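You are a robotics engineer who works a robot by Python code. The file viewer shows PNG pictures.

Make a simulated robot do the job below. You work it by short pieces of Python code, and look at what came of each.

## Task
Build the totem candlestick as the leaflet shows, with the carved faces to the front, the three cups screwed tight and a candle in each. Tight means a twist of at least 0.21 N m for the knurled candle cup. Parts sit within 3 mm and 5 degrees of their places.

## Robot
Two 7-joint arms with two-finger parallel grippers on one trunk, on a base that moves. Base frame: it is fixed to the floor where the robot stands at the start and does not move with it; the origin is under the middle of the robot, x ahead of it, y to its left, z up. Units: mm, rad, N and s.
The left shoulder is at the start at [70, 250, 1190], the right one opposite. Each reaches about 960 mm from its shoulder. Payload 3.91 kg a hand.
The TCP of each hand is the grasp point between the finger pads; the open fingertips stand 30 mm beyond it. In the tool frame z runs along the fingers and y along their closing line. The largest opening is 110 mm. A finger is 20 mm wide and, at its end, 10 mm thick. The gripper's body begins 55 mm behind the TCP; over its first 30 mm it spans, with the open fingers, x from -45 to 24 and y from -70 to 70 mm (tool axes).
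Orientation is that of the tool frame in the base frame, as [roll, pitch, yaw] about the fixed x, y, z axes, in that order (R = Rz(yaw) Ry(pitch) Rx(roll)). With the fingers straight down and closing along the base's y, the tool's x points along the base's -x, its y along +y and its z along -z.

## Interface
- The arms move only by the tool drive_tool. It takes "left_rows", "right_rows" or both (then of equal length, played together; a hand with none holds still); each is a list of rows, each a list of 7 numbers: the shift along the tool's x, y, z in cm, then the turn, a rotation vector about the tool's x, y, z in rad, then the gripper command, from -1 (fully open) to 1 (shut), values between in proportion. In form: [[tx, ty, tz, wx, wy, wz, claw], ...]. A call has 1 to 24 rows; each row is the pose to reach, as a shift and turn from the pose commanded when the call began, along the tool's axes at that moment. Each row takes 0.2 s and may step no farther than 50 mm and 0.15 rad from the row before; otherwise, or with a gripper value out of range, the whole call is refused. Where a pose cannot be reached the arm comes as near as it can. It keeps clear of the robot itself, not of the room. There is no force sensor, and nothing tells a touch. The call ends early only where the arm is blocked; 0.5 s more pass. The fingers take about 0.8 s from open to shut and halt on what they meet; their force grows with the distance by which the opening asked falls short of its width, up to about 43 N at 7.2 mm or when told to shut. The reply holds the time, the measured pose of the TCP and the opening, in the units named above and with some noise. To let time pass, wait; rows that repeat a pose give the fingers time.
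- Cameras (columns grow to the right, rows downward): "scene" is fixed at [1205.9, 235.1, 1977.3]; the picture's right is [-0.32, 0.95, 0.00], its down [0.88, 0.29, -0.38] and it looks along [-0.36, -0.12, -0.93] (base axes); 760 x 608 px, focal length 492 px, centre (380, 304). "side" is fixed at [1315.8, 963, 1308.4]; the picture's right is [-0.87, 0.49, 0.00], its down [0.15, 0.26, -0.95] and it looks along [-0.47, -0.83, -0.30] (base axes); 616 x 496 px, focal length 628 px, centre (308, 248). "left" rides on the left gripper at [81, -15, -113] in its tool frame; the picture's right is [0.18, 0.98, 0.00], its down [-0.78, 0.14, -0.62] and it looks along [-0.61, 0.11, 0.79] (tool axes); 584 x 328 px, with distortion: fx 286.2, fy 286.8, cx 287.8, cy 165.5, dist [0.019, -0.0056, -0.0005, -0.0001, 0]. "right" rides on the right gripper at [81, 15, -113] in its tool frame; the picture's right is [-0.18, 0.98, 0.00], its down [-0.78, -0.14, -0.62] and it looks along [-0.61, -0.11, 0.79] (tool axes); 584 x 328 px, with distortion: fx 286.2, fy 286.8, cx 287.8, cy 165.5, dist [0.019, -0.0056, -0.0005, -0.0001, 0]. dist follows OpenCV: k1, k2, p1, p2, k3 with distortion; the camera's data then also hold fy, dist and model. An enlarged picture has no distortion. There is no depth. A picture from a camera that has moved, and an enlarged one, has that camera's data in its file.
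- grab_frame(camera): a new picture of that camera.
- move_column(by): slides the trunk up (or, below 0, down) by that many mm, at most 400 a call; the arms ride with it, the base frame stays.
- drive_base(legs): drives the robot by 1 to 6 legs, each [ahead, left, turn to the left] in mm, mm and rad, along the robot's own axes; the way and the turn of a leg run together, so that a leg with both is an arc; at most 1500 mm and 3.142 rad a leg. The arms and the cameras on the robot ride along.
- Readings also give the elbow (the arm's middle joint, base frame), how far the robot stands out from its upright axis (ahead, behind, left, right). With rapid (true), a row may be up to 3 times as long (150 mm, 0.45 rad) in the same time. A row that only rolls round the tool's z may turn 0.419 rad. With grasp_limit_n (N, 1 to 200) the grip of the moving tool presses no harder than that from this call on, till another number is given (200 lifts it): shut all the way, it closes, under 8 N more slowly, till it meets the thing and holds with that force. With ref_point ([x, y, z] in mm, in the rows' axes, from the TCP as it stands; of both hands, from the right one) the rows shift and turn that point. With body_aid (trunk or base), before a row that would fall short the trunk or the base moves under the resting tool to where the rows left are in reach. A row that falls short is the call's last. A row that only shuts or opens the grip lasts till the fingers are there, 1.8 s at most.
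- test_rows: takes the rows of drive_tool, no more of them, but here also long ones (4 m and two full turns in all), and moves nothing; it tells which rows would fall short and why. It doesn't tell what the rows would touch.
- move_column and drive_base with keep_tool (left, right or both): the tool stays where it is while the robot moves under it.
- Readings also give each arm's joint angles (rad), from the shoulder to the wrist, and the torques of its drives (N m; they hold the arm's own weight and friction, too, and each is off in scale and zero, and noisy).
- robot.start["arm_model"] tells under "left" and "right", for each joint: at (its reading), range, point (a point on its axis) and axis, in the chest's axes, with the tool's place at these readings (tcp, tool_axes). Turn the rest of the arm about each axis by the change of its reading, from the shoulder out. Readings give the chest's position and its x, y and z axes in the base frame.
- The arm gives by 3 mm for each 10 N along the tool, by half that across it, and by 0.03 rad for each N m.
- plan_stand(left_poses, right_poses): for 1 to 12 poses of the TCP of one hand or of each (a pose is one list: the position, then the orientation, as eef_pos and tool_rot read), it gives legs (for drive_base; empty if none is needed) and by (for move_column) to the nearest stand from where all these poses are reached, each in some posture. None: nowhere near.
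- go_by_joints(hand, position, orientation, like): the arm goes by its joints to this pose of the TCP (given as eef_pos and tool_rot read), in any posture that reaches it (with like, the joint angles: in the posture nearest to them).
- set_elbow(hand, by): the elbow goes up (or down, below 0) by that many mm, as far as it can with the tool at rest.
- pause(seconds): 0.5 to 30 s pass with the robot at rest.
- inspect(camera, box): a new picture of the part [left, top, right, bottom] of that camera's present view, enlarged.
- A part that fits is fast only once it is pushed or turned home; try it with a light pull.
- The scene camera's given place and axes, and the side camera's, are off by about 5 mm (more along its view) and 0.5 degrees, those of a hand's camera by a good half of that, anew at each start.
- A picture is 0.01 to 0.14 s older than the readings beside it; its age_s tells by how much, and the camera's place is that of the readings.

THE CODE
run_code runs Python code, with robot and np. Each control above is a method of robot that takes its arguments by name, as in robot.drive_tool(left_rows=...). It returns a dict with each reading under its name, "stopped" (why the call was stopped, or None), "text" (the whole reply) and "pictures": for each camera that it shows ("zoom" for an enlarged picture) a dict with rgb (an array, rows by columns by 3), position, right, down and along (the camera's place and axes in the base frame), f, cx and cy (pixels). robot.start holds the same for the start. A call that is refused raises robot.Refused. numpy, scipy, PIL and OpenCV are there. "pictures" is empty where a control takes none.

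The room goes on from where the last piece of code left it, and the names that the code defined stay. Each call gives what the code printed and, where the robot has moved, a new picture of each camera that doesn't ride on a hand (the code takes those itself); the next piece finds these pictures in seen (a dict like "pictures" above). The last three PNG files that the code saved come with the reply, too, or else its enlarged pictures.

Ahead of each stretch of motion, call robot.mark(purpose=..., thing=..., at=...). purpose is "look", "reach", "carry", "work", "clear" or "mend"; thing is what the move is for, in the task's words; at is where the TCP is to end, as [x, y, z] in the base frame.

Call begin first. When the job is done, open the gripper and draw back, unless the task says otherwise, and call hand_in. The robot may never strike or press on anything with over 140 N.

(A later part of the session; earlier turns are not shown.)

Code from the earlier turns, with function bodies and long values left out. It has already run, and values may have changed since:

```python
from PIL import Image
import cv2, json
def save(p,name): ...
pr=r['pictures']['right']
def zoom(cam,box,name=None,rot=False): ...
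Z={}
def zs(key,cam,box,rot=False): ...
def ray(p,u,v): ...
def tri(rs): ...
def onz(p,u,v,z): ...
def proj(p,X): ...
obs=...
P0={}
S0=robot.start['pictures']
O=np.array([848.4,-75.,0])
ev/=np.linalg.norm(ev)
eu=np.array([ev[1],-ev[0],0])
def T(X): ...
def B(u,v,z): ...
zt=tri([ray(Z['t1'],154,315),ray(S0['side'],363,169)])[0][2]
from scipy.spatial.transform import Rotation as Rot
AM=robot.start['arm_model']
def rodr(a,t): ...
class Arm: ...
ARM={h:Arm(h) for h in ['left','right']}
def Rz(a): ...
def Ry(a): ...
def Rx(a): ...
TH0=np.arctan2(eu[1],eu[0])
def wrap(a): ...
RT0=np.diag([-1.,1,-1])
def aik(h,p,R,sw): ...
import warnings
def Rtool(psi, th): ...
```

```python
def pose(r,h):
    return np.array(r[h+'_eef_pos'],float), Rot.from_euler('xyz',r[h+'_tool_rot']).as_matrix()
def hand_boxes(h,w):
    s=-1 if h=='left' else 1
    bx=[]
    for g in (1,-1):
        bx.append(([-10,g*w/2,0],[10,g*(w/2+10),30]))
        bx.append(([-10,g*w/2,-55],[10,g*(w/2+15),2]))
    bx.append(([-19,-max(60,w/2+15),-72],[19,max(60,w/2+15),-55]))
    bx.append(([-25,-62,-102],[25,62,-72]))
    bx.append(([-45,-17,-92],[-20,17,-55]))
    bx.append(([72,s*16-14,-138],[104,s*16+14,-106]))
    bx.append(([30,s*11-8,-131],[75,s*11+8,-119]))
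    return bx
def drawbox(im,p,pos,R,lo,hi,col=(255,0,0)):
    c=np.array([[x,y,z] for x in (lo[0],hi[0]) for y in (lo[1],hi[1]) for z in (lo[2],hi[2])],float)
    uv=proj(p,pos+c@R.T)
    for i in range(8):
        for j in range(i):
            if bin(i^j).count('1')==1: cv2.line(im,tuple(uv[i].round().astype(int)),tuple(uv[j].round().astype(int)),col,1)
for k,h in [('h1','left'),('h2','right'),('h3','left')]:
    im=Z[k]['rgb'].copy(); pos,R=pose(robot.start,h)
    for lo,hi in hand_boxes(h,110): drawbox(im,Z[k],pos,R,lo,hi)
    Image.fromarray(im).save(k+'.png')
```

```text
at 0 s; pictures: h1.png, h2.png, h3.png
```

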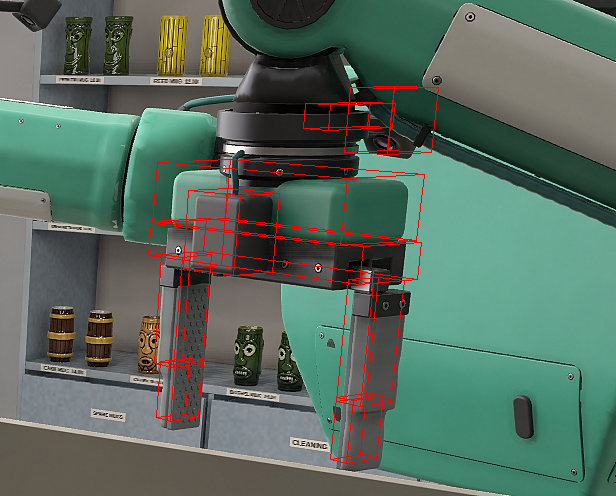

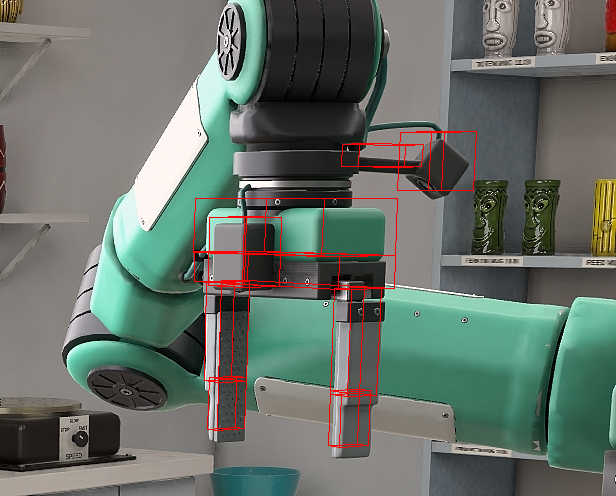

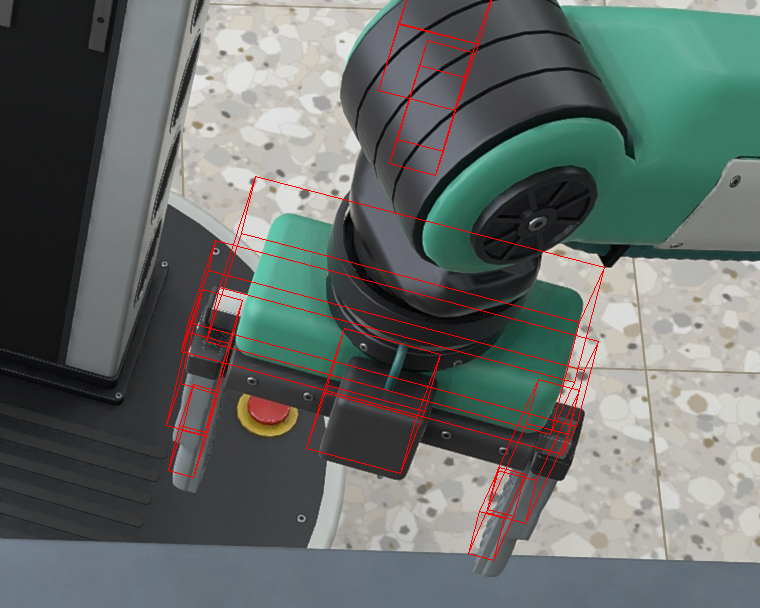

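```python
def hand_boxes(h,w):
    s=-1 if h=='left' else 1
    bx=[]
    for g in (1,-1):
        bx.append(([-10,g*w/2,0],[10,g*(w/2+10),30]))
        bx.append(([-10,g*w/2,-55],[10,g*(w/2+15),2]))
    bx.append(([-19,-max(54,w/2+15),-72],[19,max(54,w/2+15),-55]))
    bx.append(([-24,-57,-100],[24,57,-72]))
    bx.append(([-45,-16,-92],[-20,16,-55]))
    bx.append(([73,s*16-13,-137],[102,s*16+13,-107]))
    bx.append(([30,s*11-7,-129],[75,s*11+7,-119]))
    return bx
from functools import lru_cache
@lru_cache(None)
def hand_pts(h,w,fingers=True):
    P=[]
    for lo,hi in hand_boxes(h,w)[(0 if fingers else 4):]:
        g=[np.linspace(a,b,max(2,int(abs(b-a)/9)+2)) for a,b in zip(lo,hi)]
        G=np.stack(np.meshgrid(*g,indexing='ij'),-1); m=np.ones(G.shape[:3],bool); m[1:-1,1:-1,1:-1]=False
        P.append(G[m])
    a=np.linspace(0,2*np.pi,20,endpoint=False)
    for z in (-105,-120,-135,-150): P.append(np.c_[38*np.cos(a),38*np.sin(a),a*0+z])
    return np.vstack(P)
def sd_cyl(P,u,v,r,z0,z1):
    a=np.hypot(P[:,0]-u,P[:,1]-v)-r; b=np.maximum(z0-P[:,2],P[:,2]-z1)
    return np.minimum(np.maximum(a,b),0)+np.hypot(np.maximum(a,0),np.maximum(b,0))
def sd_box(P,c,R,hs):
    q=np.abs((P-c)@R)-hs
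    return np.linalg.norm(np.maximum(q,0),axis=1)+np.minimum(q.max(1),0)
ZT=850
Rs=Rz(-np.radians(3.7))
def world0():
    W={}
    tr=np.array([-61.,200.8,1116]); tl=np.array([-34.,621,1116]); br=np.array([-211.,210,850])
    e1=(tl-tr)/np.linalg.norm(tl-tr); e2=(tr-br); e2-=e1*(e2@e1); L=np.linalg.norm(e2); e2/=L
    W['stand']=('b',(tr+tl)/2-e2*L/2,np.c_[e1,e2,np.cross(e1,e2)],np.array([211,L/2,3]))
    W['foot']=('b',np.array([-102,414,851.]),Rs,np.array([96,211,2]))
    for n,v in (('g1',285),('g2',535)):
        du=(v-200)*0.0647
        W[n]=('b',np.array([-75+du,v,900.]),Rs,np.array([48,3,50])); W[n+'b']=('b',np.array([-75+du,v,1000.]),Rs,np.array([25,3,55]))
    W['board']=('b',np.array([0,0,865.]),np.eye(3),np.array([54,150,15]))
    W['rodR']=('c',0,-100.7,4,880,1021); W['rodM']=('c',0,0,4,880,1076); W['rodL']=('c',0,100.7,4,880,1021)
    for k in ['white','brown1','green1','yellow','brown2','green2','blue']: t=T(P0[k]); W[k]=('c',t[0],t[1],28,850,906)
    for k in ['disc1','disc2','disc3']: t=T(P0[k]); W[k]=('c',t[0],t[1],25,850,856)
    for k in ['dish1','dish2','dish3']: t=T(P0[k]); W[k]=('c',t[0],t[1],36,850,866)
    for k in ['cup1','cup2','cup3']: t=T(P0[k]); W[k]=('c',t[0],t[1],15,850,888)
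    for k in ['can1','can2','can3']: t=T(P0[k]); W[k]=('c',t[0],t[1],10.5,850,972)
    W['bar']=('b',np.array([134,219.5,855.]),Rz(-0.02),np.array([16,135,5]))
    W['holder']=('b',np.array([260,202,865.]),np.eye(3),np.array([24,84,15]))
    return W
P0['dish2']=B(161.8,-139.6,855)
def sd(P,o): return sd_cyl(P,*o[1:]) if o[0]=='c' else sd_box(P,*o[1:])
def clear_pts(P,rad,W,skip=()):
    best=(1e9,None)
    for k,o in W.items():
        if k in skip: continue
        d=(sd(P,o)-rad).min()
        if d<best[0]: best=(d,k)
    return best
def hand_clear(h,p,R,w,W,skip=()):
    P=p+hand_pts(h,w)@R.T; a=clear_pts(P,0,W,skip)
    Pb=p+hand_pts(h,w,False)@R.T; t=(Pb[:,2].min()-ZT,'table')
    b=clear_pts((p-190*R[:,2])[None],56,W)
    return min(a,b,t)
def arm_opts(h,p,R,st,W,sws=np.radians(np.arange(-30,121,10))):
    """st=(u,v,heading_deg,z) table frame"""
    Rc=Rz(np.radians(st[2])); c=np.array([st[0],st[1],st[3]],float)
    out=[]
    for sw in sws:
        so=aik(h,Rc.T@(p-c),Rc.T@R,sw)
        so=[x for x in so if x[0][1]<1.9 and x[0][0]>-0.5]
        if not so: continue
        S,E,Wr=[c+Rc@x for x in so[0][2:]]
        t=np.linspace(0,1,12)[:,None]
        P=np.vstack([S+(E-S)*t,E+(Wr-E)*t]); rad=np.r_[np.full(12,62),np.linspace(55,46,12)]
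        cl=clear_pts(P,rad,W)
        for x in so: out.append((round(np.degrees(sw)),cl,x[0],x[1][[0,1,2,4,5,6]].min(),np.linalg.norm(Wr-S)))
    return out
W=world0()
def gp(c,R,g,gx=0): return np.array(c,float)-R@np.array([gx,0,g])
for k in ['disc1','disc2','disc3']:
    t=T(P0[k]); print(k)
    for th in (0,30,45):
        row=[]
        for psi in range(-180,180,15):
            R=Rtool(psi,th); p=gp([t[0],t[1],853],R,26,-7*np.sin(np.radians(th))/0.707)
            c=hand_clear('left' if k=='disc3' else 'right',p,R,64,W,skip=(k,))
            if c[0]>4: row.append('%d:%d%s'%(psi,c[0],c[1][:5]))
        print(th,' '.join(row))
for k in ['white','brown1','green1','yellow','brown2','green2','blue']:
    t=T(P0[k]); print(k)
    for th in (0,30,45):
        row=[]
        for psi in range(-180,180,15):
            R=Rtool(psi,th); p=gp([t[0],t[1],887],R,15)
            c=hand_clear('right',p,R,70,W,skip=(k,))
            if c[0]>4: row.append('%d:%d%s'%(psi,c[0],c[1][:5]))
        print(th,' '.join(row))
```

```text
disc1
0 -180:40brown -165:40brown -150:35dish2 -135:24dish2 -120:16dish2 -105:12dish2 -90:13dish2 -75:12dish2 -60:14dish2 -45:21dish2 -30:31dish2 -15:41dish2 0:40brown 15:40brown 30:35dish2 45:24dish2 60:16dish2 75:12dish2 90:13dish2 105:12dish2 120:14dish2 135:21dish2 150:31dish2 165:41dish2
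30 -180:43brown -165:39dish2 -150:30dish2 -135:20dish2 -120:13dish2 -105:10dish2 -90:10brown -75:8dish2 -60:8brown -45:14brown -30:16brown -15:17brown 0:29brown 15:35dish2 30:27dish2 45:18dish2 60:10dish2 75:7dish2 90:11dish2 105:11dish2 120:11dish2 135:17dish2 150:26dish2 165:36dish2
45 -180:33table -165:33table -150:30dish2 -135:20dish2 -120:6brown -45:4brown -15:12brown 0:17dish2 15:17dish2 30:17dish2 45:11dish2 60:6dish2 75:5dish2 90:10dish2 105:11dish2 120:11dish2 135:17dish2 150:26dish2 165:33table
disc2
0 -180:39green -165:27green -150:17green -135:12green -120:13green -105:12green -90:16green -75:20brown -60:21brown -45:20brown -30:24brown -15:30green 0:31green 15:27green 30:17green 45:12green 60:13green 75:12green 90:16green 105:20can1 120:17can1 135:20brown 150:24brown 165:33brown
30 -180:34green -165:24green -150:17green -135:15green -120:13green -105:10green 60:4brown 75:10brown 90:10brown 105:17brown 120:21brown 135:23brown 150:25brown 165:31brown
45 -180:33table -165:24green -150:17green -135:15green -120:13green 105:17brown 120:21brown 135:24brown 150:25brown 165:31brown
disc3
0 -180:6blue -165:7blue -150:7blue -135:12foot -120:8foot -105:7foot -90:8foot -75:8foot -60:10foot -45:15foot -30:17blue -15:9blue 0:6blue 15:7blue 30:7blue 45:12foot 60:8foot 75:7foot 90:8foot 105:8foot 120:10foot 135:15foot 150:17blue 165:9blue
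30 -180:6blue -165:7blue -150:9blue -135:10foot -120:7foot -105:7foot -90:8foot -75:9foot -60:7stand
45 -180:6blue -165:9blue -150:9blue -135:13foot -120:9foot -105:8foot -90:8foot
white
0 -180:12green -165:13green -150:12green -135:17green -120:20brown -105:13brown -90:12brown -75:11brown -60:14brown -45:24brown -30:28green -15:18green 0:12green 15:13green 30:12green 45:17green 60:20brown 75:13brown 90:12brown 105:11brown 120:14brown 135:24brown 150:28green 165:18green
30 -165:13green -150:10green -135:8green -120:14green -105:11stand -90:12brown -75:11brown -60:7brown -45:12brown -30:14green -15:8green 0:10green 15:13green 30:15green 45:17green 60:9brown 75:8brown 90:12brown 105:13brown 120:15brown 135:20rodM
45 -30:6green 45:7brown 75:7brown 90:12brown 105:15brown 120:14brown
brown1
0 -180:44green -165:53white -150:44white -135:32white -120:20white -105:13white -90:12white -75:11white -60:14white -45:24white -30:36white -15:38green 0:44green 15:53white 30:44white 45:32white 60:20white 75:13white 90:12white 105:11white 120:14white 135:24white 150:36white 165:38green
30 -180:19white -165:19white -150:19white -135:17white -120:9white -105:8white -90:12white -75:13white -60:15white -45:20white -30:30white -15:40green 0:43green 15:47white 30:38white 45:27white 60:18white 75:14white 90:12white 105:11white 120:7white 135:12white 150:20white 165:19white
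45 -105:6green -90:12white -75:15white -60:14white -45:19white -30:29white -15:39white 0:42green 15:46white 30:36white 45:25white 60:17white 75:14white 90:13white 105:11white 120:4white 150:8white
green1
0 -180:12white -165:13white -150:12white -135:17white -120:28white -105:34stand -90:32stand -75:32stand -60:27stand -45:20stand -30:22stand -15:18white 0:12white 15:13white 30:12white 45:5stand 90:14stand 105:32stand 120:27stand 135:20stand 150:22stand 165:18white
30 -180:10white -45:5stand -30:18stand -15:17white 0:15white 15:13white 30:10white 45:8white 60:14white 75:19white 90:19white 105:19white 120:19white 135:19white 150:14white 165:8white
45 -165:7stand -30:15stand -15:16white 0:15white 15:13white 30:10white 60:4brown 150:4rodL
yellow
0 -180:13rodM -165:11rodM -150:34board -135:24brown -120:17brown -105:16brown -90:16brown -75:19brown -60:21board -45:26board -30:34board -15:44board 0:50bar 15:44board 30:34board 45:24brown 60:17brown 75:16brown 90:16brown 105:19brown 120:21board 135:26board 150:34board 165:25rodM
30 -180:19brown -165:19brown -150:20brown -135:13brown -120:12brown -105:16brown -90:18brown -75:18board -60:19board -45:15rodL 30:7rodR 45:7rodR 60:19brown 75:17brown 90:15brown 105:12brown 120:15brown 135:21brown 150:19brown 165:19brown
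45 -150:9green -135:6brown -120:11brown -105:16brown -90:18board -75:15board 75:15board 90:15brown 105:8brown 120:7brown 135:10brown
brown2
0 -180:13green -165:13green -150:20green -135:24yello -120:17yello -105:16yello -90:16yello -75:19yello -60:28yello -45:25green -30:16green -15:12green 0:13green 15:13green 30:20green 45:24yello 60:17yello 75:16yello 90:16yello 105:19yello 120:28yello 135:25green 150:16green 165:12green
30 -180:13green -165:9green -150:10green -135:16green -120:19green -105:17yello -90:15yello -75:12yello -60:15yello -45:13green -30:8green -15:11green 0:13green 15:15green 30:18green 45:13yello 60:12yello 75:16yello 90:18yello 105:19yello 120:25yello 135:22green 150:16green 165:14green
45 -180:13green -165:8green -135:6green -60:6green -45:4green 30:9yello 45:6yello 60:11yello 75:16yello 90:19yello 105:18yello 120:23yello 135:21green 150:15green 165:16green
green2
0 -180:11holde -165:13brown -150:20brown -135:23disc2 -120:24disc2 -105:23disc2 -90:26disc2 -75:30can1 -60:18can1 -45:14holde -30:10holde -15:11holde 0:11holde 15:13brown 30:20brown 45:23disc2 60:24disc2 75:23disc2 90:26disc2 105:30can1 120:18can1 135:14holde 150:10holde 165:11holde
30 -180:10can1 -60:6can1 -45:15holde -30:10holde -15:11holde 0:8holde 15:9brown 30:10brown 45:16brown 60:19brown 75:19brown 90:19brown 105:19brown 120:16holde 135:10holde 150:8brown 165:11holde
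45 -180:9holde -60:6can1 -45:11holde -30:11holde -15:11holde 0:9holde 15:8brown 45:6brown 120:6brown 135:4brown 150:4brown 165:11holde
blue
0 -150:20disc3 -135:24disc3 -120:21g1 -105:21bar -90:21bar -75:21bar -60:23bar -45:27bar -30:26disc3 -15:21disc3 0:19disc3 15:20disc3 30:20disc3 45:24disc3 60:21g1 75:21bar 90:21bar 105:21bar 120:23bar 135:27bar 150:26disc3 165:16g1b
30 -180:19disc3 -165:18disc3 -150:21disc3 -135:29disc3 -120:25bar -105:21bar -90:20bar -75:17g1 -60:7g1 45:4g1 60:15g1 75:21bar 90:20bar 105:21bar 120:25bar 135:32bar 150:28disc3 165:23disc3
45 -180:18disc3 -165:19disc3 -150:24disc3 -135:31disc3 -120:27bar -105:22bar -90:20bar -75:18g1 -60:7g1 105:23bar 120:28bar 135:33bar 150:29disc3 165:22disc3
at 0 s; pictures: none, as the robot has not moved
```

```python
def unwrap(p,c,r=27.,H=56,sc=3,up=np.array([0,0,1.])):
    """c: top centre (base). columns: table-frame azimuth -180..180 at 1/3 deg"""
    az=np.radians(np.arange(-180,180,1/sc)); z=-np.linspace(0,H,int(H*sc*2.1))
    n=np.stack([np.cos(az+TH0),np.sin(az+TH0),az*0],-1)
    X=c+r*n[None]+z[:,None,None]*up
    uv=proj(p,X).astype(np.float32)
    im=cv2.remap(p['rgb'],uv[...,0],uv[...,1],cv2.INTER_CUBIC)
    d=np.array(p['position'])-c; d[2]=0; d/=np.linalg.norm(d)
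    im[:,(n@d)<0.12]=0
    return im
def ticks(im,sc=3):
    im=im.copy()
    for a in range(-180,180,10):
        x=int((a+180)*sc); cv2.line(im,(x,0),(x,8 if a%30 else 16),(255,0,0),1)
        if a%30==0: cv2.putText(im,str(a),(x+2,28),0,0.45,(255,0,0),1)
    return im
def gam(im,g=0.65): return (255*(im/255.)**g).astype(np.uint8)
rows={}
for k in ['white','brown1','green1','yellow','brown2','green2','blue']:
    ims=[]
    for a,u,v in obs[k]:
        c=onz(Z[a],u,v,P0[k][2]); ims.append(cv2.resize(unwrap(Z[a],c),(1080,200),interpolation=cv2.INTER_AREA))
    rows[k]=ticks(gam(np.vstack(ims)))[:,240:1080]
Image.fromarray(np.vstack([rows[k] for k in ['white','brown1','green1']])).save('a.png')
Image.fromarray(np.vstack([rows[k] for k in ['yellow','brown2']])).save('b.png')
Image.fromarray(np.vstack([rows[k] for k in ['green2','blue']])).save('c.png')
```

```text
at 0 s; pictures: a.png, b.png, c.png
```

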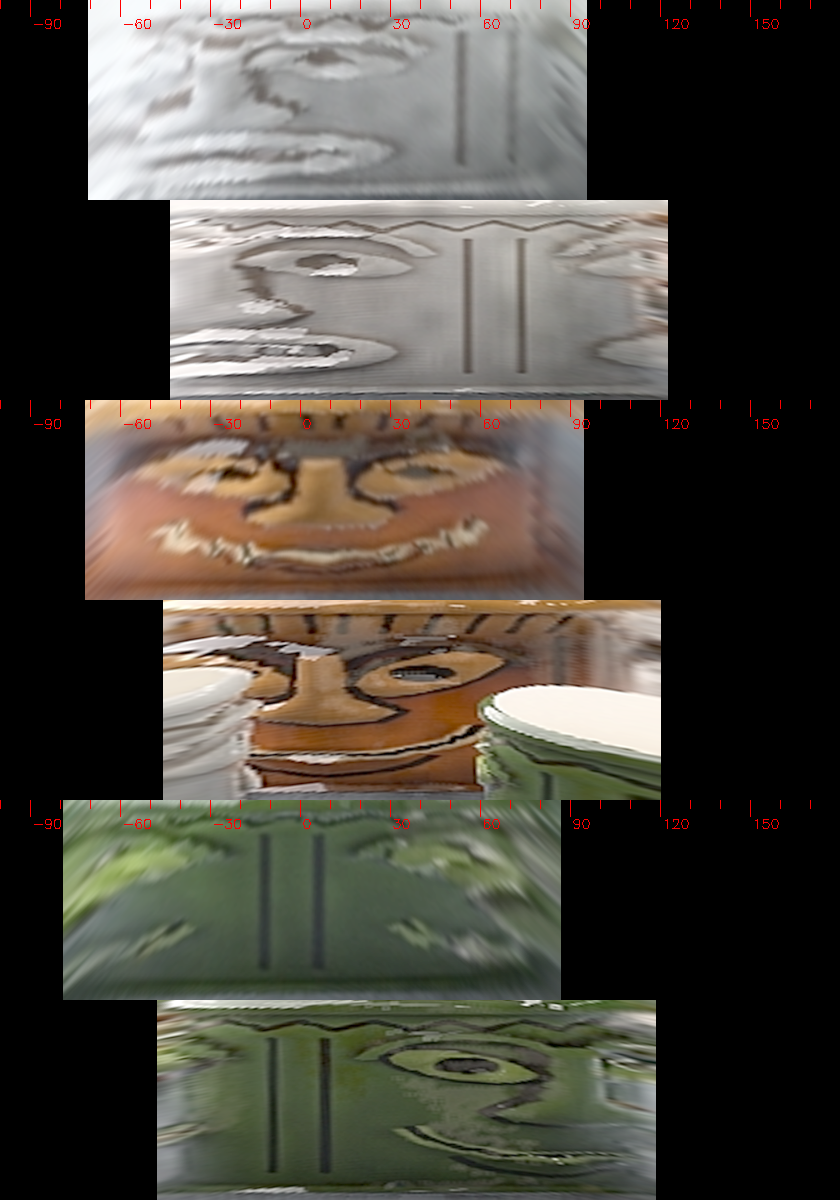

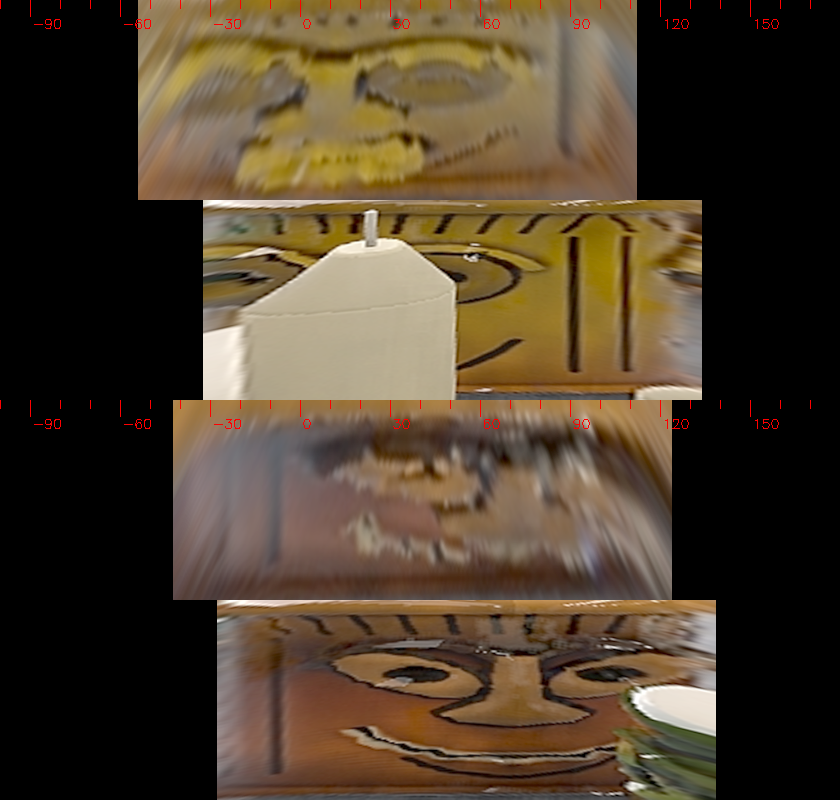

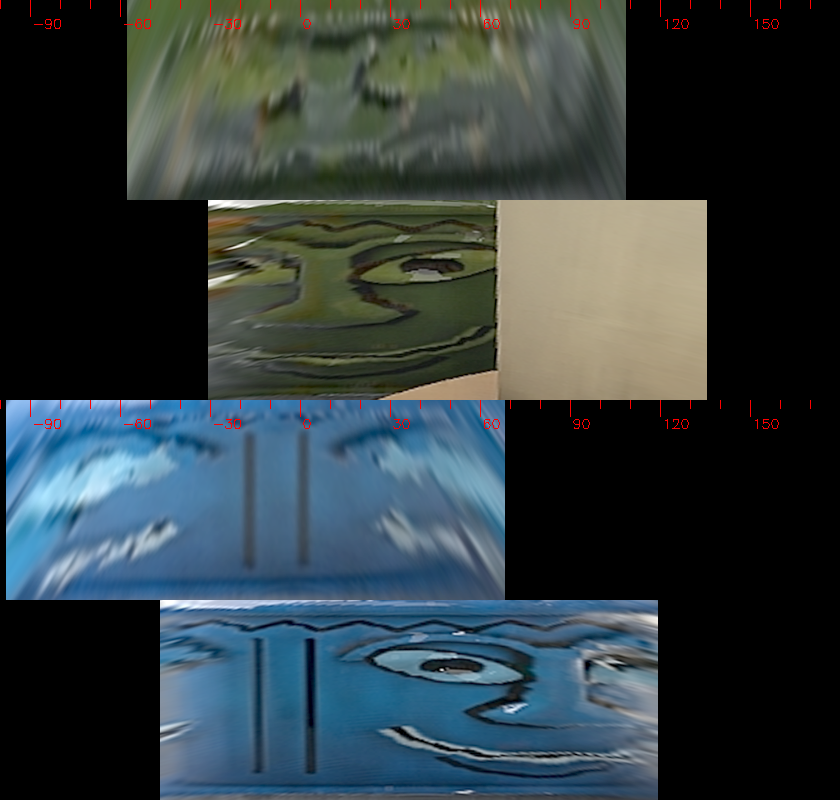

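```python
FACE={'white':-26,'brown1':7,'green1':88,'yellow':9.5,'brown2':70.5,'green2':10,'blue':83}
SW=np.radians(np.arange(-20,101,10))
def arm_scan(h,p,R,st,W,SW=SW):
    s=1 if h=='left' else -1
    Rc=Rz(np.radians(st[2])); c=np.array([st[0],st[1],st[3]],float)
    S=c+Rc@np.array([65.5,250*s,0.6]); Wr=p-190*R[:,2]; d=Wr-S; L=np.linalg.norm(d); a,b=400.5,370.5
    if L>760 or L<270: return None
    n=d/L; up=np.array([0,0,1.])-n[2]*n; up/=np.linalg.norm(up); out=np.cross(up,n)*s
    x=(L*L+a*a-b*b)/(2*L); r=np.sqrt(a*a-x*x); E=S+x*n+r*(np.cos(SW)[:,None]*out+np.sin(SW)[:,None]*up)
    t=np.linspace(0,1,12)[None,:,None]
    P=np.concatenate([S+(E-S)[:,None]*t,E[:,None]+(Wr-E)[:,None]*t],1); rad=np.r_[np.full(12,62),np.linspace(55,46,12)]
    cl=np.min([(sd(P.reshape(-1,3),o).reshape(len(SW),-1)-rad).min(1) for o in W.values()],0)
    j6=np.arccos(((Wr-E)/b)@R[:,2])
    cl[j6>1.9]=-99
    return cl,L
Wt={k:W[k] for k in ['stand','rodR','rodM','rodL','can1','can3']}
Wt2=dict(Wt); Wt2.update(rodR=('c',0,-100.7,30,880,1050),rodM=('c',0,0,30,880,1105),rodL=('c',0,100.7,30,880,1050))
def cand(k,z,g,lst):
    t=T(P0[k]) if isinstance(k,str) else k
    return [(gp([t[0],t[1],z],Rtool(a,b),g),Rtool(a,b),(a,b)) for a,b in lst]
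TASK={
'disc1':(cand('disc1',853,27,[(0,45),(20,45),(30,45)]),Wt),
'disc2':(cand('disc2',853,27,[(75,27),(90,27),(105,27)]),Wt),
'disc2f':(cand('disc2',853,27,[(0,22)]),Wt),
'disc3':(cand('disc3',853,27,[(-75,27),(-90,27),(-120,27),(-150,27),(150,27)]),Wt),
'white':(cand('white',885,15,[(-26,45)]),Wt),
'green1':(cand('green1',885,15,[(88,28)]),Wt),
'green2':(cand('green2',885,15,[(10,28)]),Wt),
'bar':(cand([134,170],855,25,[(90,0)]),Wt),
'blue':(cand('blue',885,15,[(83,28),(-97,28)]),Wt),
'brown1':(cand('brown1',890,15,[(7,0),(7,25)]),Wt),
'brown2':(cand('brown2',890,15,[(70,0),(70,25)]),Wt),
'yellow':(cand('yellow',890,15,[(10,0)]),Wt),
'dish1':(cand('dish1',863,22,[(0,0),(0,20)]),Wt),
'dish2':(cand('dish2',863,22,[(0,0),(30,20)]),Wt),
'dish3':(cand('dish3',863,22,[(0,0),(-90,20),(-150,20)]),Wt),
'cup1':(cand('cup1',877,20,[(0,0)]),Wt),
'cup2':(cand('cup2',877,20,[(0,0)]),Wt2),
'cup3':(cand('cup3',877,20,[(0,0)]),Wt2),
'can1':(cand('can1',945,15,[(0,0),(0,30),(45,30),(-45,30)]),Wt2),
'can3':(cand('can3',945,15,[(0,0),(0,30),(45,30),(-45,30)]),Wt2),
'pR':(cand([0,-100],1040,20,[(0,0)]),{'stand':W['stand']}),
'pM':(cand([0,0],1100,20,[(0,0)]),{'stand':W['stand']}),
'pL':(cand([0,100],1040,20,[(0,0)]),{'stand':W['stand']}),
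'lowL':(cand([0,100],883,27,[(0,27),(30,27),(-150,27),(180,27),(60,27)]),{'stand':W['stand']}),
'lowM':(cand([0,0],883,27,[(0,45)]),{'stand':W['stand']}),
}
import time; t0=time.time()
RES={}
for v in range(-50,451,50):
  for hd in range(-45,46,15):
    for z in (1200,1280,1360):
        st=(-608+0.0621*v,v,hd,z); r={}
        for k,(cs,Wk) in TASK.items():
            for h in ('left','right'):
                best=0
                for p,R,tag in cs:
                    a=arm_scan(h,p,R,st,Wk)
                    if a is not None: best=max(best,int((a[0]>20).sum()))
                r[k,h]=best
        RES[st]=r
print(time.time()-t0)
def summ(st):
    r=RES[st]; return ' '.join('%s:%d/%d'%(k,r[k,'left'],r[k,'right']) for k in TASK)
sc=sorted(RES,key=lambda st:-sum(min(4,max(RES[st][k,'left'],RES[st][k,'right'])) for k in TASK))
for st in sc[:10]: print(np.round(st),summ(st))
print('right only')
sc=sorted(RES,key=lambda st:-sum(min(4,RES[st][k,'right']) for k in TASK))
for st in sc[:6]: print(np.round(st),summ(st))
print('left only')
sc=sorted(RES,key=lambda st:-sum(min(4,RES[st][k,'left']) for k in TASK))
for st in sc[:6]: print(np.round(st),summ(st))
```

```text
11.333716630935669
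[-611.  -50.  -45. 1200.] disc1:8/0 disc2:11/0 disc2f:8/0 disc3:6/0 white:0/13 green1:0/13 green2:9/0 bar:8/0 blue:5/0 brown1:0/13 brown2:9/0 yellow:9/0 dish1:9/13 dish2:9/0 dish3:4/0 cup1:0/13 cup2:8/0 cup3:8/0 can1:10/0 can3:10/0 pR:11/0 pM:12/0 pL:12/0 lowL:8/13 lowM:7/13
[-611.  -50.  -45. 1280.] disc1:9/0 disc2:13/0 disc2f:9/0 disc3:7/0 white:13/13 green1:11/13 green2:9/0 bar:9/0 blue:6/0 brown1:0/13 brown2:10/0 yellow:10/0 dish1:10/13 dish2:10/0 dish3:5/0 cup1:10/13 cup2:9/0 cup3:9/0 can1:11/0 can3:11/0 pR:12/0 pM:12/0 pL:13/0 lowL:9/13 lowM:8/13
[-611.  -50.  -45. 1360.] disc1:9/0 disc2:13/0 disc2f:11/0 disc3:7/0 white:13/13 green1:13/13 green2:10/0 bar:9/0 blue:6/0 brown1:13/13 brown2:11/0 yellow:11/0 dish1:11/13 dish2:11/0 dish3:6/0 cup1:11/13 cup2:10/0 cup3:10/0 can1:12/0 can3:13/0 pR:12/0 pM:13/0 pL:13/0 lowL:9/0 lowM:11/13
[-611.  -50.  -30. 1200.] disc1:7/0 disc2:10/0 disc2f:8/0 disc3:6/0 white:0/13 green1:10/13 green2:8/0 bar:8/0 blue:4/0 brown1:0/13 brown2:9/0 yellow:9/0 dish1:9/13 dish2:9/0 dish3:4/0 cup1:10/13 cup2:8/0 cup3:8/0 can1:10/0 can3:10/0 pR:11/13 pM:12/13 pL:12/0 lowL:8/13 lowM:7/13
[-608.    0.  -45. 1200.] disc1:8/0 disc2:12/0 disc2f:8/0 disc3:6/0 white:0/13 green1:0/13 green2:9/0 bar:8/0 blue:6/0 brown1:0/13 brown2:9/0 yellow:9/0 dish1:10/13 dish2:9/0 dish3:5/0 cup1:10/13 cup2:9/0 cup3:8/0 can1:10/0 can3:10/0 pR:11/13 pM:12/0 pL:12/0 lowL:8/13 lowM:7/13
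[-608.    0.  -45. 1280.] disc1:8/0 disc2:13/0 disc2f:10/0 disc3:7/0 white:9/13 green1:8/13 green2:10/0 bar:9/0 blue:6/0 brown1:0/13 brown2:10/0 yellow:10/0 dish1:10/13 dish2:10/0 dish3:6/0 cup1:11/13 cup2:9/0 cup3:9/0 can1:11/0 can3:11/0 pR:12/13 pM:12/0 pL:13/0 lowL:9/13 lowM:8/13
[-608.    0.  -45. 1360.] disc1:9/0 disc2:13/0 disc2f:11/0 disc3:8/0 white:13/13 green1:10/13 green2:10/0 bar:10/0 blue:7/0 brown1:13/13 brown2:11/0 yellow:11/0 dish1:11/13 dish2:12/0 dish3:7/0 cup1:11/13 cup2:10/0 cup3:10/0 can1:12/0 can3:12/0 pR:12/13 pM:13/0 pL:13/0 lowL:10/0 lowM:8/13
[-608.    0.  -30. 1200.] disc1:6/0 disc2:10/0 disc2f:8/0 disc3:6/0 white:0/13 green1:8/13 green2:9/0 bar:8/0 blue:5/0 brown1:0/13 brown2:9/0 yellow:9/0 dish1:9/13 dish2:9/0 dish3:5/0 cup1:10/13 cup2:8/0 cup3:8/0 can1:10/0 can3:10/0 pR:11/13 pM:12/13 pL:12/0 lowL:8/13 lowM:7/13
[-605.   50.  -45. 1200.] disc1:7/0 disc2:8/0 disc2f:8/0 disc3:7/0 white:0/13 green1:7/13 green2:9/0 bar:9/0 blue:6/0 brown1:0/13 brown2:9/0 yellow:9/0 dish1:10/13 dish2:9/0 dish3:6/0 cup1:10/13 cup2:9/0 cup3:9/0 can1:10/0 can3:10/0 pR:11/13 pM:12/0 pL:11/0 lowL:9/13 lowM:7/13
[-605.   50.  -45. 1280.] disc1:8/0 disc2:10/0 disc2f:10/0 disc3:7/0 white:7/13 green1:8/13 green2:10/0 bar:9/0 blue:7/0 brown1:9/13 brown2:10/0 yellow:10/0 dish1:10/13 dish2:10/0 dish3:7/0 cup1:11/13 cup2:10/0 cup3:9/0 can1:11/0 can3:11/0 pR:12/13 pM:12/13 pL:12/0 lowL:9/13 lowM:8/13
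right only
[-602.  100.   45. 1360.] disc1:0/13 disc2:0/13 disc2f:0/13 disc3:0/12 white:13/10 green1:13/13 green2:0/12 bar:0/11 blue:0/12 brown1:13/13 brown2:0/13 yellow:0/13 dish1:13/13 dish2:0/13 dish3:0/10 cup1:13/13 cup2:0/11 cup3:0/11 can1:0/13 can3:0/13 pR:0/13 pM:0/13 pL:0/13 lowL:13/13 lowM:13/13
[-599.  150.   45. 1360.] disc1:0/13 disc2:0/13 disc2f:0/13 disc3:0/12 white:13/13 green1:13/13 green2:0/11 bar:0/11 blue:0/12 brown1:13/13 brown2:0/13 yellow:0/13 dish1:13/13 dish2:0/13 dish3:0/11 cup1:13/13 cup2:0/11 cup3:0/11 can1:0/13 can3:0/13 pR:0/13 pM:0/13 pL:0/13 lowL:13/13 lowM:13/13
[-596.  200.   30. 1360.] disc1:0/13 disc2:0/13 disc2f:0/13 disc3:0/13 white:13/13 green1:13/13 green2:0/10 bar:0/11 blue:0/10 brown1:13/13 brown2:0/13 yellow:0/13 dish1:13/13 dish2:0/13 dish3:0/9 cup1:13/13 cup2:0/11 cup3:0/12 can1:0/13 can3:0/13 pR:0/13 pM:0/13 pL:13/13 lowL:13/13 lowM:13/13
[-596.  200.   45. 1360.] disc1:0/13 disc2:0/13 disc2f:0/13 disc3:0/12 white:13/13 green1:13/13 green2:0/10 bar:0/11 blue:0/12 brown1:13/13 brown2:0/13 yellow:0/13 dish1:0/13 dish2:0/13 dish3:0/12 cup1:13/13 cup2:0/11 cup3:0/11 can1:0/13 can3:0/13 pR:0/13 pM:0/13 pL:0/13 lowL:0/13 lowM:0/13
[-592.  250.   45. 1360.] disc1:0/13 disc2:0/13 disc2f:0/12 disc3:0/12 white:13/13 green1:0/13 green2:0/9 bar:0/11 blue:0/12 brown1:13/13 brown2:0/13 yellow:0/12 dish1:0/13 dish2:0/13 dish3:0/12 cup1:0/13 cup2:0/10 cup3:0/11 can1:0/12 can3:0/13 pR:0/13 pM:0/13 pL:0/13 lowL:0/13 lowM:0/13
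[-589.  300.   45. 1360.] disc1:0/13 disc2:0/13 disc2f:0/11 disc3:0/13 white:13/13 green1:0/13 green2:0/9 bar:0/11 blue:0/11 brown1:13/13 brown2:0/13 yellow:0/11 dish1:0/13 dish2:0/13 dish3:0/12 cup1:0/13 cup2:0/10 cup3:0/11 can1:0/12 can3:0/13 pR:0/13 pM:0/13 pL:0/13 lowL:0/13 lowM:0/13
left only
[-611.  -50.  -45. 1360.] disc1:9/0 disc2:13/0 disc2f:11/0 disc3:7/0 white:13/13 green1:13/13 green2:10/0 bar:9/0 blue:6/0 brown1:13/13 brown2:11/0 yellow:11/0 dish1:11/13 dish2:11/0 dish3:6/0 cup1:11/13 cup2:10/0 cup3:10/0 can1:12/0 can3:13/0 pR:12/0 pM:13/0 pL:13/0 lowL:9/0 lowM:11/13
[-608.    0.  -45. 1360.] disc1:9/0 disc2:13/0 disc2f:11/0 disc3:8/0 white:13/13 green1:10/13 green2:10/0 bar:10/0 blue:7/0 brown1:13/13 brown2:11/0 yellow:11/0 dish1:11/13 dish2:12/0 dish3:7/0 cup1:11/13 cup2:10/0 cup3:10/0 can1:12/0 can3:12/0 pR:12/13 pM:13/0 pL:13/0 lowL:10/0 lowM:8/13
[-605.   50.  -45. 1280.] disc1:8/0 disc2:10/0 disc2f:10/0 disc3:7/0 white:7/13 green1:8/13 green2:10/0 bar:9/0 blue:7/0 brown1:9/13 brown2:10/0 yellow:10/0 dish1:10/13 dish2:10/0 dish3:7/0 cup1:11/13 cup2:10/0 cup3:9/0 can1:11/0 can3:11/0 pR:12/13 pM:12/13 pL:12/0 lowL:9/13 lowM:8/13
[-602.  100.  -45. 1280.] disc1:7/0 disc2:10/0 disc2f:10/0 disc3:8/0 white:7/13 green1:8/13 green2:10/0 bar:9/0 blue:8/0 brown1:10/13 brown2:10/0 yellow:10/0 dish1:10/13 dish2:10/0 dish3:7/0 cup1:11/13 cup2:10/0 cup3:10/0 can1:11/0 can3:11/0 pR:12/13 pM:12/13 pL:12/0 lowL:10/13 lowM:8/13
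[-611.  -50.  -45. 1280.] disc1:9/0 disc2:13/0 disc2f:9/0 disc3:7/0 white:13/13 green1:11/13 green2:9/0 bar:9/0 blue:6/0 brown1:0/13 brown2:10/0 yellow:10/0 dish1:10/13 dish2:10/0 dish3:5/0 cup1:10/13 cup2:9/0 cup3:9/0 can1:11/0 can3:11/0 pR:12/0 pM:12/0 pL:13/0 lowL:9/13 lowM:8/13
[-611.  -50.  -30. 1280.] disc1:8/0 disc2:0/0 disc2f:9/0 disc3:7/0 white:13/13 green1:11/13 green2:9/0 bar:9/0 blue:6/0 brown1:13/13 brown2:10/0 yellow:10/0 dish1:10/13 dish2:10/0 dish3:5/0 cup1:10/13 cup2:9/0 cup3:9/0 can1:11/0 can3:11/0 pR:12/13 pM:13/13 pL:13/0 lowL:9/13 lowM:8/13
at 0 s; pictures: none, as the robot has not moved
```

```python
TASK['disc3']=(cand('disc3',853,27,[(195,27),(215,27)]),Wt)
TASK['blue']=(cand('blue',885,15,[(83,28)]),Wt)
TASK['lowL']=(cand([0,100],883,27,[(0,27),(45,27)]),Wt)
TASK['lowR']=(cand([0,-100],883,27,[(0,27),(60,27)]),Wt)
TASK['topM']=(cand([0,0],1115,15,[(0,45),(0,28),(0,0)]),Wt)
TASK['canM']=(cand([0,0],1210,15,[(0,0),(0,30)]),Wt)
def show(st):
    Rc=Rz(np.radians(st[2])); c=np.array([st[0],st[1],st[3]],float)
    for k,(cs,Wk) in TASK.items():
        for p,R,tag in cs:
            a=arm_scan('right',p,R,st,Wk)
            if a is None: print(k,tag,'NO'); continue
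            ok=[]
            for sw,cl in zip(SW,a[0]):
                so=[x for x in aik('right',Rc.T@(p-c),Rc.T@R,sw) if x[0][0]>-0.3 and x[0][5]>0 and x[0][1]<1.9]
                if so and cl>20 and so[0][1].min()>0.1: ok.append(round(np.degrees(sw)))
            so=[x for x in aik('right',Rc.T@(p-c),Rc.T@R,0.2) if x[0][0]>-0.3 and x[0][5]>0]
            print(k,tag,round(a[1]),(ok[0],ok[-1]) if ok else None,so[0][0].round(2) if so else None)
show((-612,170,42,1350))
```

```text
disc1 (0, 45) 625 None None
disc1 (20, 45) 648 None None
disc1 (30, 45) 665 (40, 60) None
disc2 (75, 27) 740 (-20, 60) [ 0.77  1.09 -1.16  0.67 -1.02  0.94 -1.35]
disc2 (90, 27) NO
disc2 (105, 27) NO
disc2f (0, 22) 679 (-20, 40) [ 0.76  1.16 -1.2   1.09 -1.97  0.8   0.81]
disc3 (195, 27) 707 (-10, 40) [ 1.19  0.57 -1.73  0.92 -1.26  1.42 -2.4 ]
disc3 (215, 27) 713 (0, 40) [ 1.2   0.51 -1.75  0.88 -1.37  1.51 -2.67]
white (-26, 45) 350 None None
green1 (88, 28) 361 (30, 30) None
green2 (10, 28) 593 (10, 40) [ 0.53  1.28 -1.03  1.49 -2.29  0.77  1.04]
bar (90, 0) 616 (0, 40) [ 1.01  1.08 -1.52  1.39 -1.76  1.09 -0.49]
blue (83, 28) 545 (10, 30) [ 0.95  1.14 -1.53  1.67 -1.82  0.6  -0.17]
brown1 (7, 0) 301 None None
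brown1 (7, 25) 284 None None
brown2 (70, 0) 663 (-20, 40) [ 0.65  1.28 -1.05  1.17 -1.65  1.14 -0.65]
brown2 (70, 25) 656 (-20, 40) [ 0.06  1.32 -0.47  1.21 -1.28  0.82 -0.99]
yellow (10, 0) 577 (-20, 30) [ 0.09  1.36 -0.55  1.55 -1.79  1.12  0.66]
dish1 (0, 0) 374 (60, 70) None
dish1 (0, 20) 349 None None
dish2 (0, 0) 644 (-20, 40) [-0.27  1.31 -0.14  1.26 -1.7   1.11  0.44]
dish2 (30, 20) 608 None None
dish3 (0, 0) 708 (0, 40) [ 1.27  0.43 -1.79  0.92 -1.59  1.13  1.26]
dish3 (-90, 20) 760 None [ 1.23  0.13 -1.8   0.44 -1.64  1.46  2.68]
dish3 (-150, 20) NO
cup1 (0, 0) 322 None None
cup2 (0, 0) 665 (10, 40) [ 1.15  0.95 -1.6   1.16 -1.65  1.13  0.97]
cup3 (0, 0) 689 (0, 40) [ 1.2   0.81 -1.66  1.03 -1.61  1.13  0.98]
can1 (0, 0) 694 (-20, 40) [ 1.25  1.02 -1.61  1.   -1.55  1.22  0.72]
can1 (0, 30) 608 (0, 30) [ 1.11  1.17 -1.54  1.43 -2.25  0.94  1.3 ]
can1 (45, 30) 626 (0, 30) [ 0.97  1.25 -1.37  1.35 -1.71  0.64  0.07]
can1 (-45, 30) 653 (0, 40) [ 1.23  0.98 -1.64  1.23 -2.16  1.33  1.95]
can3 (0, 0) 723 (-20, 40) [ 1.31  0.76 -1.68  0.81 -1.51  1.23  0.78]
can3 (0, 30) 641 (0, 40) [ 1.26  0.92 -1.7   1.28 -2.22  1.    1.39]
can3 (45, 30) 645 (0, 40) [ 1.2   1.03 -1.62  1.26 -1.8   0.66  0.29]
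can3 (-45, 30) 696 (-10, 40) [ 1.3   0.71 -1.72  0.99 -2.09  1.36  1.98]
pR (0, 0) 428 (80, 100) [ 1.5   2.   -1.82  2.07 -1.7   1.29  0.82]
pM (0, 0) 399 (-10, 100) [ 1.1   1.83 -1.3   2.16 -1.58  1.35  1.08]
pL (0, 0) 415 (-20, 10) [ 2.09  1.51 -2.41  2.11 -1.71  1.29  1.34]
lowL (0, 27) 411 (0, 30) [ 0.25  1.33 -0.98  2.12 -2.72  1.19  1.79]
lowL (45, 27) 426 (30, 30) None
lowM (0, 45) 398 None None
lowR (0, 27) 424 None None
lowR (60, 27) 491 (50, 60) [ 1.96  2.21 -2.47  1.86 -1.68  0.7  -0.66]
topM (0, 45) NO
topM (0, 28) 306 None [ 1.29  1.94 -1.55  2.43 -2.19  1.21  1.39]
topM (0, 0) 398 (-10, 100) [ 1.06  1.83 -1.24  2.16 -1.56  1.36  1.08]
canM (0, 0) 402 (-10, 100) [ 0.79  1.94 -0.79  2.15 -1.34  1.46  1.04]
canM (0, 30) 297 None [ 1.03  2.04 -1.05  2.45 -1.91  1.25  1.32]
at 0 s; pictures: none, as the robot has not moved
```

```python
def rotv(ax,a):
    c,s=np.cos(a),np.sin(a); M=np.zeros(a.shape+(3,3))
    i,j,k={'x':(1,2,0),'y':(2,0,1),'z':(0,1,2)}[ax]
    M[...,i,i]=c;M[...,j,j]=c;M[...,i,j]=-s;M[...,j,i]=s;M[...,k,k]=1; return M
F1=np.array([21,0,-400.]); F1/=np.linalg.norm(F1); F2=np.array([0,-1.,0]); FF=np.c_[F1,F2,np.cross(F1,F2)]
def vik(h,p,R,st,SW):
    s=1 if h=='left' else -1
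    Rc=Rz(np.radians(st[2])); c=np.array([st[0],st[1],st[3]],float)
    p=Rc.T@(p-c); R=Rc.T@R
    S=np.array([65.5,250*s,0.6]); Wr=p-190*R[:,2]; d=Wr-S; L=np.linalg.norm(d); a,b=400.5,370.5
    if L>762 or L<260: return None
    n=d/L; up=np.array([0,0,1.])-n[2]*n; up/=np.linalg.norm(up); out=np.cross(up,n)*s
    x=(L*L+a*a-b*b)/(2*L); r=np.sqrt(a*a-x*x); E=S+x*n+r*(np.cos(SW)[:,None]*out+np.sin(SW)[:,None]*up)
    e1=(E-S)/a; e2=(Wr-E)/b; ax=np.cross(e1,e2); ax/=np.linalg.norm(ax,axis=1)[:,None]
    q4=np.arccos((e1*e2).sum(1))+0.101
    R3=np.stack([e1,ax,np.cross(e1,ax)],-1)@FF.T
    X=np.arcsin(-R3[:,1,2]); Y=np.arctan2(R3[:,0,2],R3[:,2,2]); Zz=np.arctan2(R3[:,1,0],R3[:,1,1])
    Rw=np.swapaxes(R3@rotv('y',-q4),1,2)@(R@RT0.T)
    Bb=-np.arccos(np.clip(Rw[:,2,2],-1,1)); A=np.arctan2(-Rw[:,1,2],-Rw[:,0,2]); C=np.arctan2(-Rw[:,2,1],Rw[:,2,0])
    q=np.stack([-Y,X*s,Zz*s,q4,A*s,-Bb,C*s],1)
    return q,c+Rc@S,c+E@Rc.T,c+Rc@Wr,L
SW2=np.radians(np.arange(-60,71,10))
def good(h,p,R,st,Wk,SW=SW2,cmin=20,ret=False):
    a=vik(h,p,R,st,SW)
    if a is None: return (np.zeros(len(SW),bool),None,None) if ret else np.zeros(len(SW),bool)
    q,S,E,Wr,L=a; rng=ARM[h].rng
    ok=(np.minimum(q-rng[:,0],rng[:,1]-q).min(1)>0.1)&(q[:,1]<1.35)&(q[:,5]>0.3)
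    cl=None
    if ok.any() or ret:
        t=np.linspace(0,1,10)[None,:,None]
        P=np.concatenate([S+(E-S)[:,None]*t,E[:,None]+(Wr-E)[:,None]*t],1); rad=np.r_[np.full(10,62),np.linspace(55,46,10)]
        cl=np.min([(sd(P.reshape(-1,3),o).reshape(len(SW),-1)-rad).min(1) for o in Wk.values()]+[(P[...,2]-rad-910).min(1)],0)
        ok&=cl>cmin
    return (ok,q,cl) if ret else ok
print(vik('right',*TASK['cup2'][0][0][:2],(-612,170,42,1350),np.array([0.2]))[0].round(2))
TASK['disc3']=(cand('disc3',853,27,[(195,27),(215,27),(-90,27),(-120,27),(-70,27)]),Wt)
TASK['blue']=(cand('blue',885,15,[(83,28),(-97,28)]),Wt)
TASK['lowL']=(cand([0,100],883,27,[(0,27)]),Wt)
TASK['lowR']=(cand([0,-100],883,27,[(0,27)]),Wt)
TASK['topM']=(cand([0,0],1115,15,[(0,45)]),Wt)
TASK['canM']=(cand([0,0],1210,15,[(0,0),(0,30),(30,30),(-30,30)]),Wt)
t0=time.time(); RES={}
for du in (0,):
 for v in range(-100,401,50):
  for hd in range(-40,41,10):
    for z in (1200,1275,1350,1425):
        st=(-622+du+0.0621*v,v,hd,z); r={}
        for k,(cs,Wk) in TASK.items():
            for h in ('left','right'):
                r[k,h]=max(int(good(h,p,R,st,Wk).sum()) for p,R,tag in cs)
        RES[st]=r
print(time.time()-t0)
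KS=[k for k in TASK if k not in('disc2',)]
for nm,f in [('both',lambda r,k:max(r[k,'left'],r[k,'right'])),('right',lambda r,k:r[k,'right']),('left',lambda r,k:r[k,'left'])]:
    print(nm)
    sc=sorted(RES,key=lambda st:-sum(min(4,f(RES[st],k))+2*(f(RES[st],k)>0) for k in KS))
    for st in sc[:5]: print(np.round(st),summ(st))
```

```text
[[ 1.15  0.95 -1.6   1.16 -1.65  1.13  0.97]]
24.83112359046936
both
[-603.  300.   40. 1425.] disc1:0/12 disc2:0/0 disc2f:0/8 disc3:0/6 white:0/10 green1:0/9 green2:0/3 bar:0/10 blue:0/6 brown1:0/4 brown2:0/13 yellow:0/4 dish1:0/6 dish2:0/13 dish3:0/7 cup1:0/5 cup2:0/7 cup3:0/10 can1:0/12 can3:0/11 pR:0/4 pM:0/3 pL:0/5 lowL:0/0 lowM:0/4 lowR:0/7 topM:0/5 canM:0/4
[-597.  400.   30. 1425.] disc1:0/0 disc2:0/0 disc2f:0/13 disc3:0/6 white:0/6 green1:0/9 green2:0/2 bar:0/12 blue:0/8 brown1:0/6 brown2:0/13 yellow:0/6 dish1:0/7 dish2:0/14 dish3:0/5 cup1:0/5 cup2:0/10 cup3:0/8 can1:0/12 can3:0/11 pR:0/5 pM:0/4 pL:0/5 lowL:0/6 lowM:0/6 lowR:0/9 topM:0/5 canM:0/5
[-603.  300.   30. 1350.] disc1:0/12 disc2:0/0 disc2f:0/6 disc3:0/5 white:0/5 green1:0/8 green2:0/3 bar:0/5 blue:0/4 brown1:0/6 brown2:0/10 yellow:0/5 dish1:0/5 dish2:0/10 dish3:0/4 cup1:0/4 cup2:0/4 cup3:0/6 can1:0/7 can3:0/10 pR:0/4 pM:0/2 pL:0/3 lowL:0/4 lowM:0/0 lowR:0/6 topM:0/6 canM:0/4
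[-600.  350.   30. 1425.] disc1:0/8 disc2:0/0 disc2f:0/8 disc3:0/6 white:0/8 green1:0/10 green2:0/2 bar:0/10 blue:0/7 brown1:0/6 brown2:0/12 yellow:0/7 dish1:0/7 dish2:0/14 dish3:0/5 cup1:0/5 cup2:0/10 cup3:0/9 can1:0/12 can3:0/12 pR:0/6 pM:0/3 pL:0/5 lowL:0/0 lowM:0/3 lowR:0/9 topM:0/6 canM:0/4
[-600.  350.   40. 1425.] disc1:0/7 disc2:0/0 disc2f:0/8 disc3:0/6 white:0/8 green1:0/7 green2:0/2 bar:0/10 blue:0/8 brown1:0/4 brown2:0/12 yellow:0/3 dish1:0/6 dish2:0/14 dish3:0/7 cup1:0/5 cup2:0/9 cup3:0/9 can1:0/12 can3:0/11 pR:0/4 pM:0/2 pL:0/6 lowL:0/0 lowM:0/4 lowR:0/7 topM:0/5 canM:0/3
right
[-603.  300.   40. 1425.] disc1:0/12 disc2:0/0 disc2f:0/8 disc3:0/6 white:0/10 green1:0/9 green2:0/3 bar:0/10 blue:0/6 brown1:0/4 brown2:0/13 yellow:0/4 dish1:0/6 dish2:0/13 dish3:0/7 cup1:0/5 cup2:0/7 cup3:0/10 can1:0/12 can3:0/11 pR:0/4 pM:0/3 pL:0/5 lowL:0/0 lowM:0/4 lowR:0/7 topM:0/5 canM:0/4
[-597.  400.   30. 1425.] disc1:0/0 disc2:0/0 disc2f:0/13 disc3:0/6 white:0/6 green1:0/9 green2:0/2 bar:0/12 blue:0/8 brown1:0/6 brown2:0/13 yellow:0/6 dish1:0/7 dish2:0/14 dish3:0/5 cup1:0/5 cup2:0/10 cup3:0/8 can1:0/12 can3:0/11 pR:0/5 pM:0/4 pL:0/5 lowL:0/6 lowM:0/6 lowR:0/9 topM:0/5 canM:0/5
[-603.  300.   30. 1350.] disc1:0/12 disc2:0/0 disc2f:0/6 disc3:0/5 white:0/5 green1:0/8 green2:0/3 bar:0/5 blue:0/4 brown1:0/6 brown2:0/10 yellow:0/5 dish1:0/5 dish2:0/10 dish3:0/4 cup1:0/4 cup2:0/4 cup3:0/6 can1:0/7 can3:0/10 pR:0/4 pM:0/2 pL:0/3 lowL:0/4 lowM:0/0 lowR:0/6 topM:0/6 canM:0/4
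[-600.  350.   30. 1425.] disc1:0/8 disc2:0/0 disc2f:0/8 disc3:0/6 white:0/8 green1:0/10 green2:0/2 bar:0/10 blue:0/7 brown1:0/6 brown2:0/12 yellow:0/7 dish1:0/7 dish2:0/14 dish3:0/5 cup1:0/5 cup2:0/10 cup3:0/9 can1:0/12 can3:0/12 pR:0/6 pM:0/3 pL:0/5 lowL:0/0 lowM:0/3 lowR:0/9 topM:0/6 canM:0/4
[-600.  350.   40. 1425.] disc1:0/7 disc2:0/0 disc2f:0/8 disc3:0/6 white:0/8 green1:0/7 green2:0/2 bar:0/10 blue:0/8 brown1:0/4 brown2:0/12 yellow:0/3 dish1:0/6 dish2:0/14 dish3:0/7 cup1:0/5 cup2:0/9 cup3:0/9 can1:0/12 can3:0/11 pR:0/4 pM:0/2 pL:0/6 lowL:0/0 lowM:0/4 lowR:0/7 topM:0/5 canM:0/3
left
[-619.   50.  -40. 1425.] disc1:1/0 disc2:0/0 disc2f:8/0 disc3:4/0 white:7/0 green1:3/0 green2:6/0 bar:5/0 blue:2/0 brown1:9/5 brown2:10/0 yellow:6/0 dish1:6/9 dish2:9/0 dish3:3/0 cup1:7/10 cup2:6/0 cup3:6/0 can1:10/0 can3:10/0 pR:7/0 pM:6/0 pL:6/0 lowL:0/0 lowM:1/0 lowR:5/0 topM:4/0 canM:6/0
[-616.  100.  -40. 1425.] disc1:0/0 disc2:0/0 disc2f:8/0 disc3:4/0 white:4/0 green1:2/5 green2:5/0 bar:6/0 blue:2/0 brown1:9/8 brown2:12/0 yellow:6/0 dish1:8/10 dish2:8/0 dish3:5/0 cup1:8/10 cup2:7/0 cup3:6/0 can1:10/0 can3:10/0 pR:8/0 pM:7/0 pL:7/0 lowL:0/0 lowM:1/0 lowR:5/7 topM:4/5 canM:7/8
[-622.    0.  -40. 1425.] disc1:5/0 disc2:0/0 disc2f:7/0 disc3:4/0 white:9/0 green1:4/0 green2:6/0 bar:5/0 blue:1/0 brown1:8/2 brown2:11/0 yellow:6/0 dish1:8/8 dish2:8/0 dish3:0/0 cup1:8/9 cup2:6/0 cup3:6/0 can1:10/0 can3:11/0 pR:7/0 pM:6/0 pL:5/0 lowL:0/0 lowM:0/0 lowR:5/0 topM:2/0 canM:4/0
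[-628. -100.  -30. 1425.] disc1:4/0 disc2:0/0 disc2f:11/0 disc3:0/0 white:6/0 green1:3/0 green2:5/0 bar:4/0 blue:1/0 brown1:8/0 brown2:12/0 yellow:6/0 dish1:9/7 dish2:8/0 dish3:0/0 cup1:8/8 cup2:6/0 cup3:7/0 can1:12/0 can3:9/0 pR:8/0 pM:6/0 pL:5/0 lowL:1/0 lowM:0/0 lowR:6/0 topM:0/0 canM:5/0
[-625.  -50.  -40. 1425.] disc1:6/0 disc2:0/0 disc2f:9/0 disc3:2/0 white:8/0 green1:3/0 green2:5/0 bar:5/0 blue:1/0 brown1:9/0 brown2:11/0 yellow:6/0 dish1:9/5 dish2:8/0 dish3:0/0 cup1:9/7 cup2:6/0 cup3:7/0 can1:10/0 can3:13/0 pR:8/0 pM:3/0 pL:5/0 lowL:0/0 lowM:0/0 lowR:5/0 topM:0/0 canM:5/0
at 0 s; pictures: none, as the robot has not moved
```

```python
corn=np.array([B(-200,213,853),B(-173,633,853),B(-34,621,1116),B(-61,201,1116)])
def camat(p0,x,y,hd,dz):
    R=Rz(hd); q=dict(p0); q['position']=R@np.array(p0['position'])+[x,y,dz]
    for k in('right','down','along'): q[k]=R@np.array(p0[k])
    return q
for x,y,hd in [(0,0,50),(0,0,40),(30,0,45),(0,30,50),(50,0,50),(0,0,30)]:
    print(x,y,hd,proj(camat(pr,x,y,np.radians(hd),190),corn).round(0).tolist())
print(B(-605,300,0))
```

```text
0 0 50 [[198.0, 1.0], [375.0, 81.0], [365.0, 198.0], [135.0, 121.0]]
0 0 40 [[245.0, 28.0], [425.0, 73.0], [438.0, 194.0], [213.0, 152.0]]
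30 0 45 [[229.0, 2.0], [409.0, 68.0], [413.0, 187.0], [182.0, 125.0]]
0 30 50 [[185.0, -11.0], [366.0, 73.0], [354.0, 191.0], [116.0, 110.0]]
50 0 50 [[211.0, -22.0], [392.0, 65.0], [386.0, 183.0], [148.0, 98.0]]
0 0 30 [[291.0, 45.0], [478.0, 56.0], [516.0, 180.0], [285.0, 169.0]]
[177.23863828  -0.38481027   0.        ]
at 0 s; pictures: none, as the robot has not moved
```

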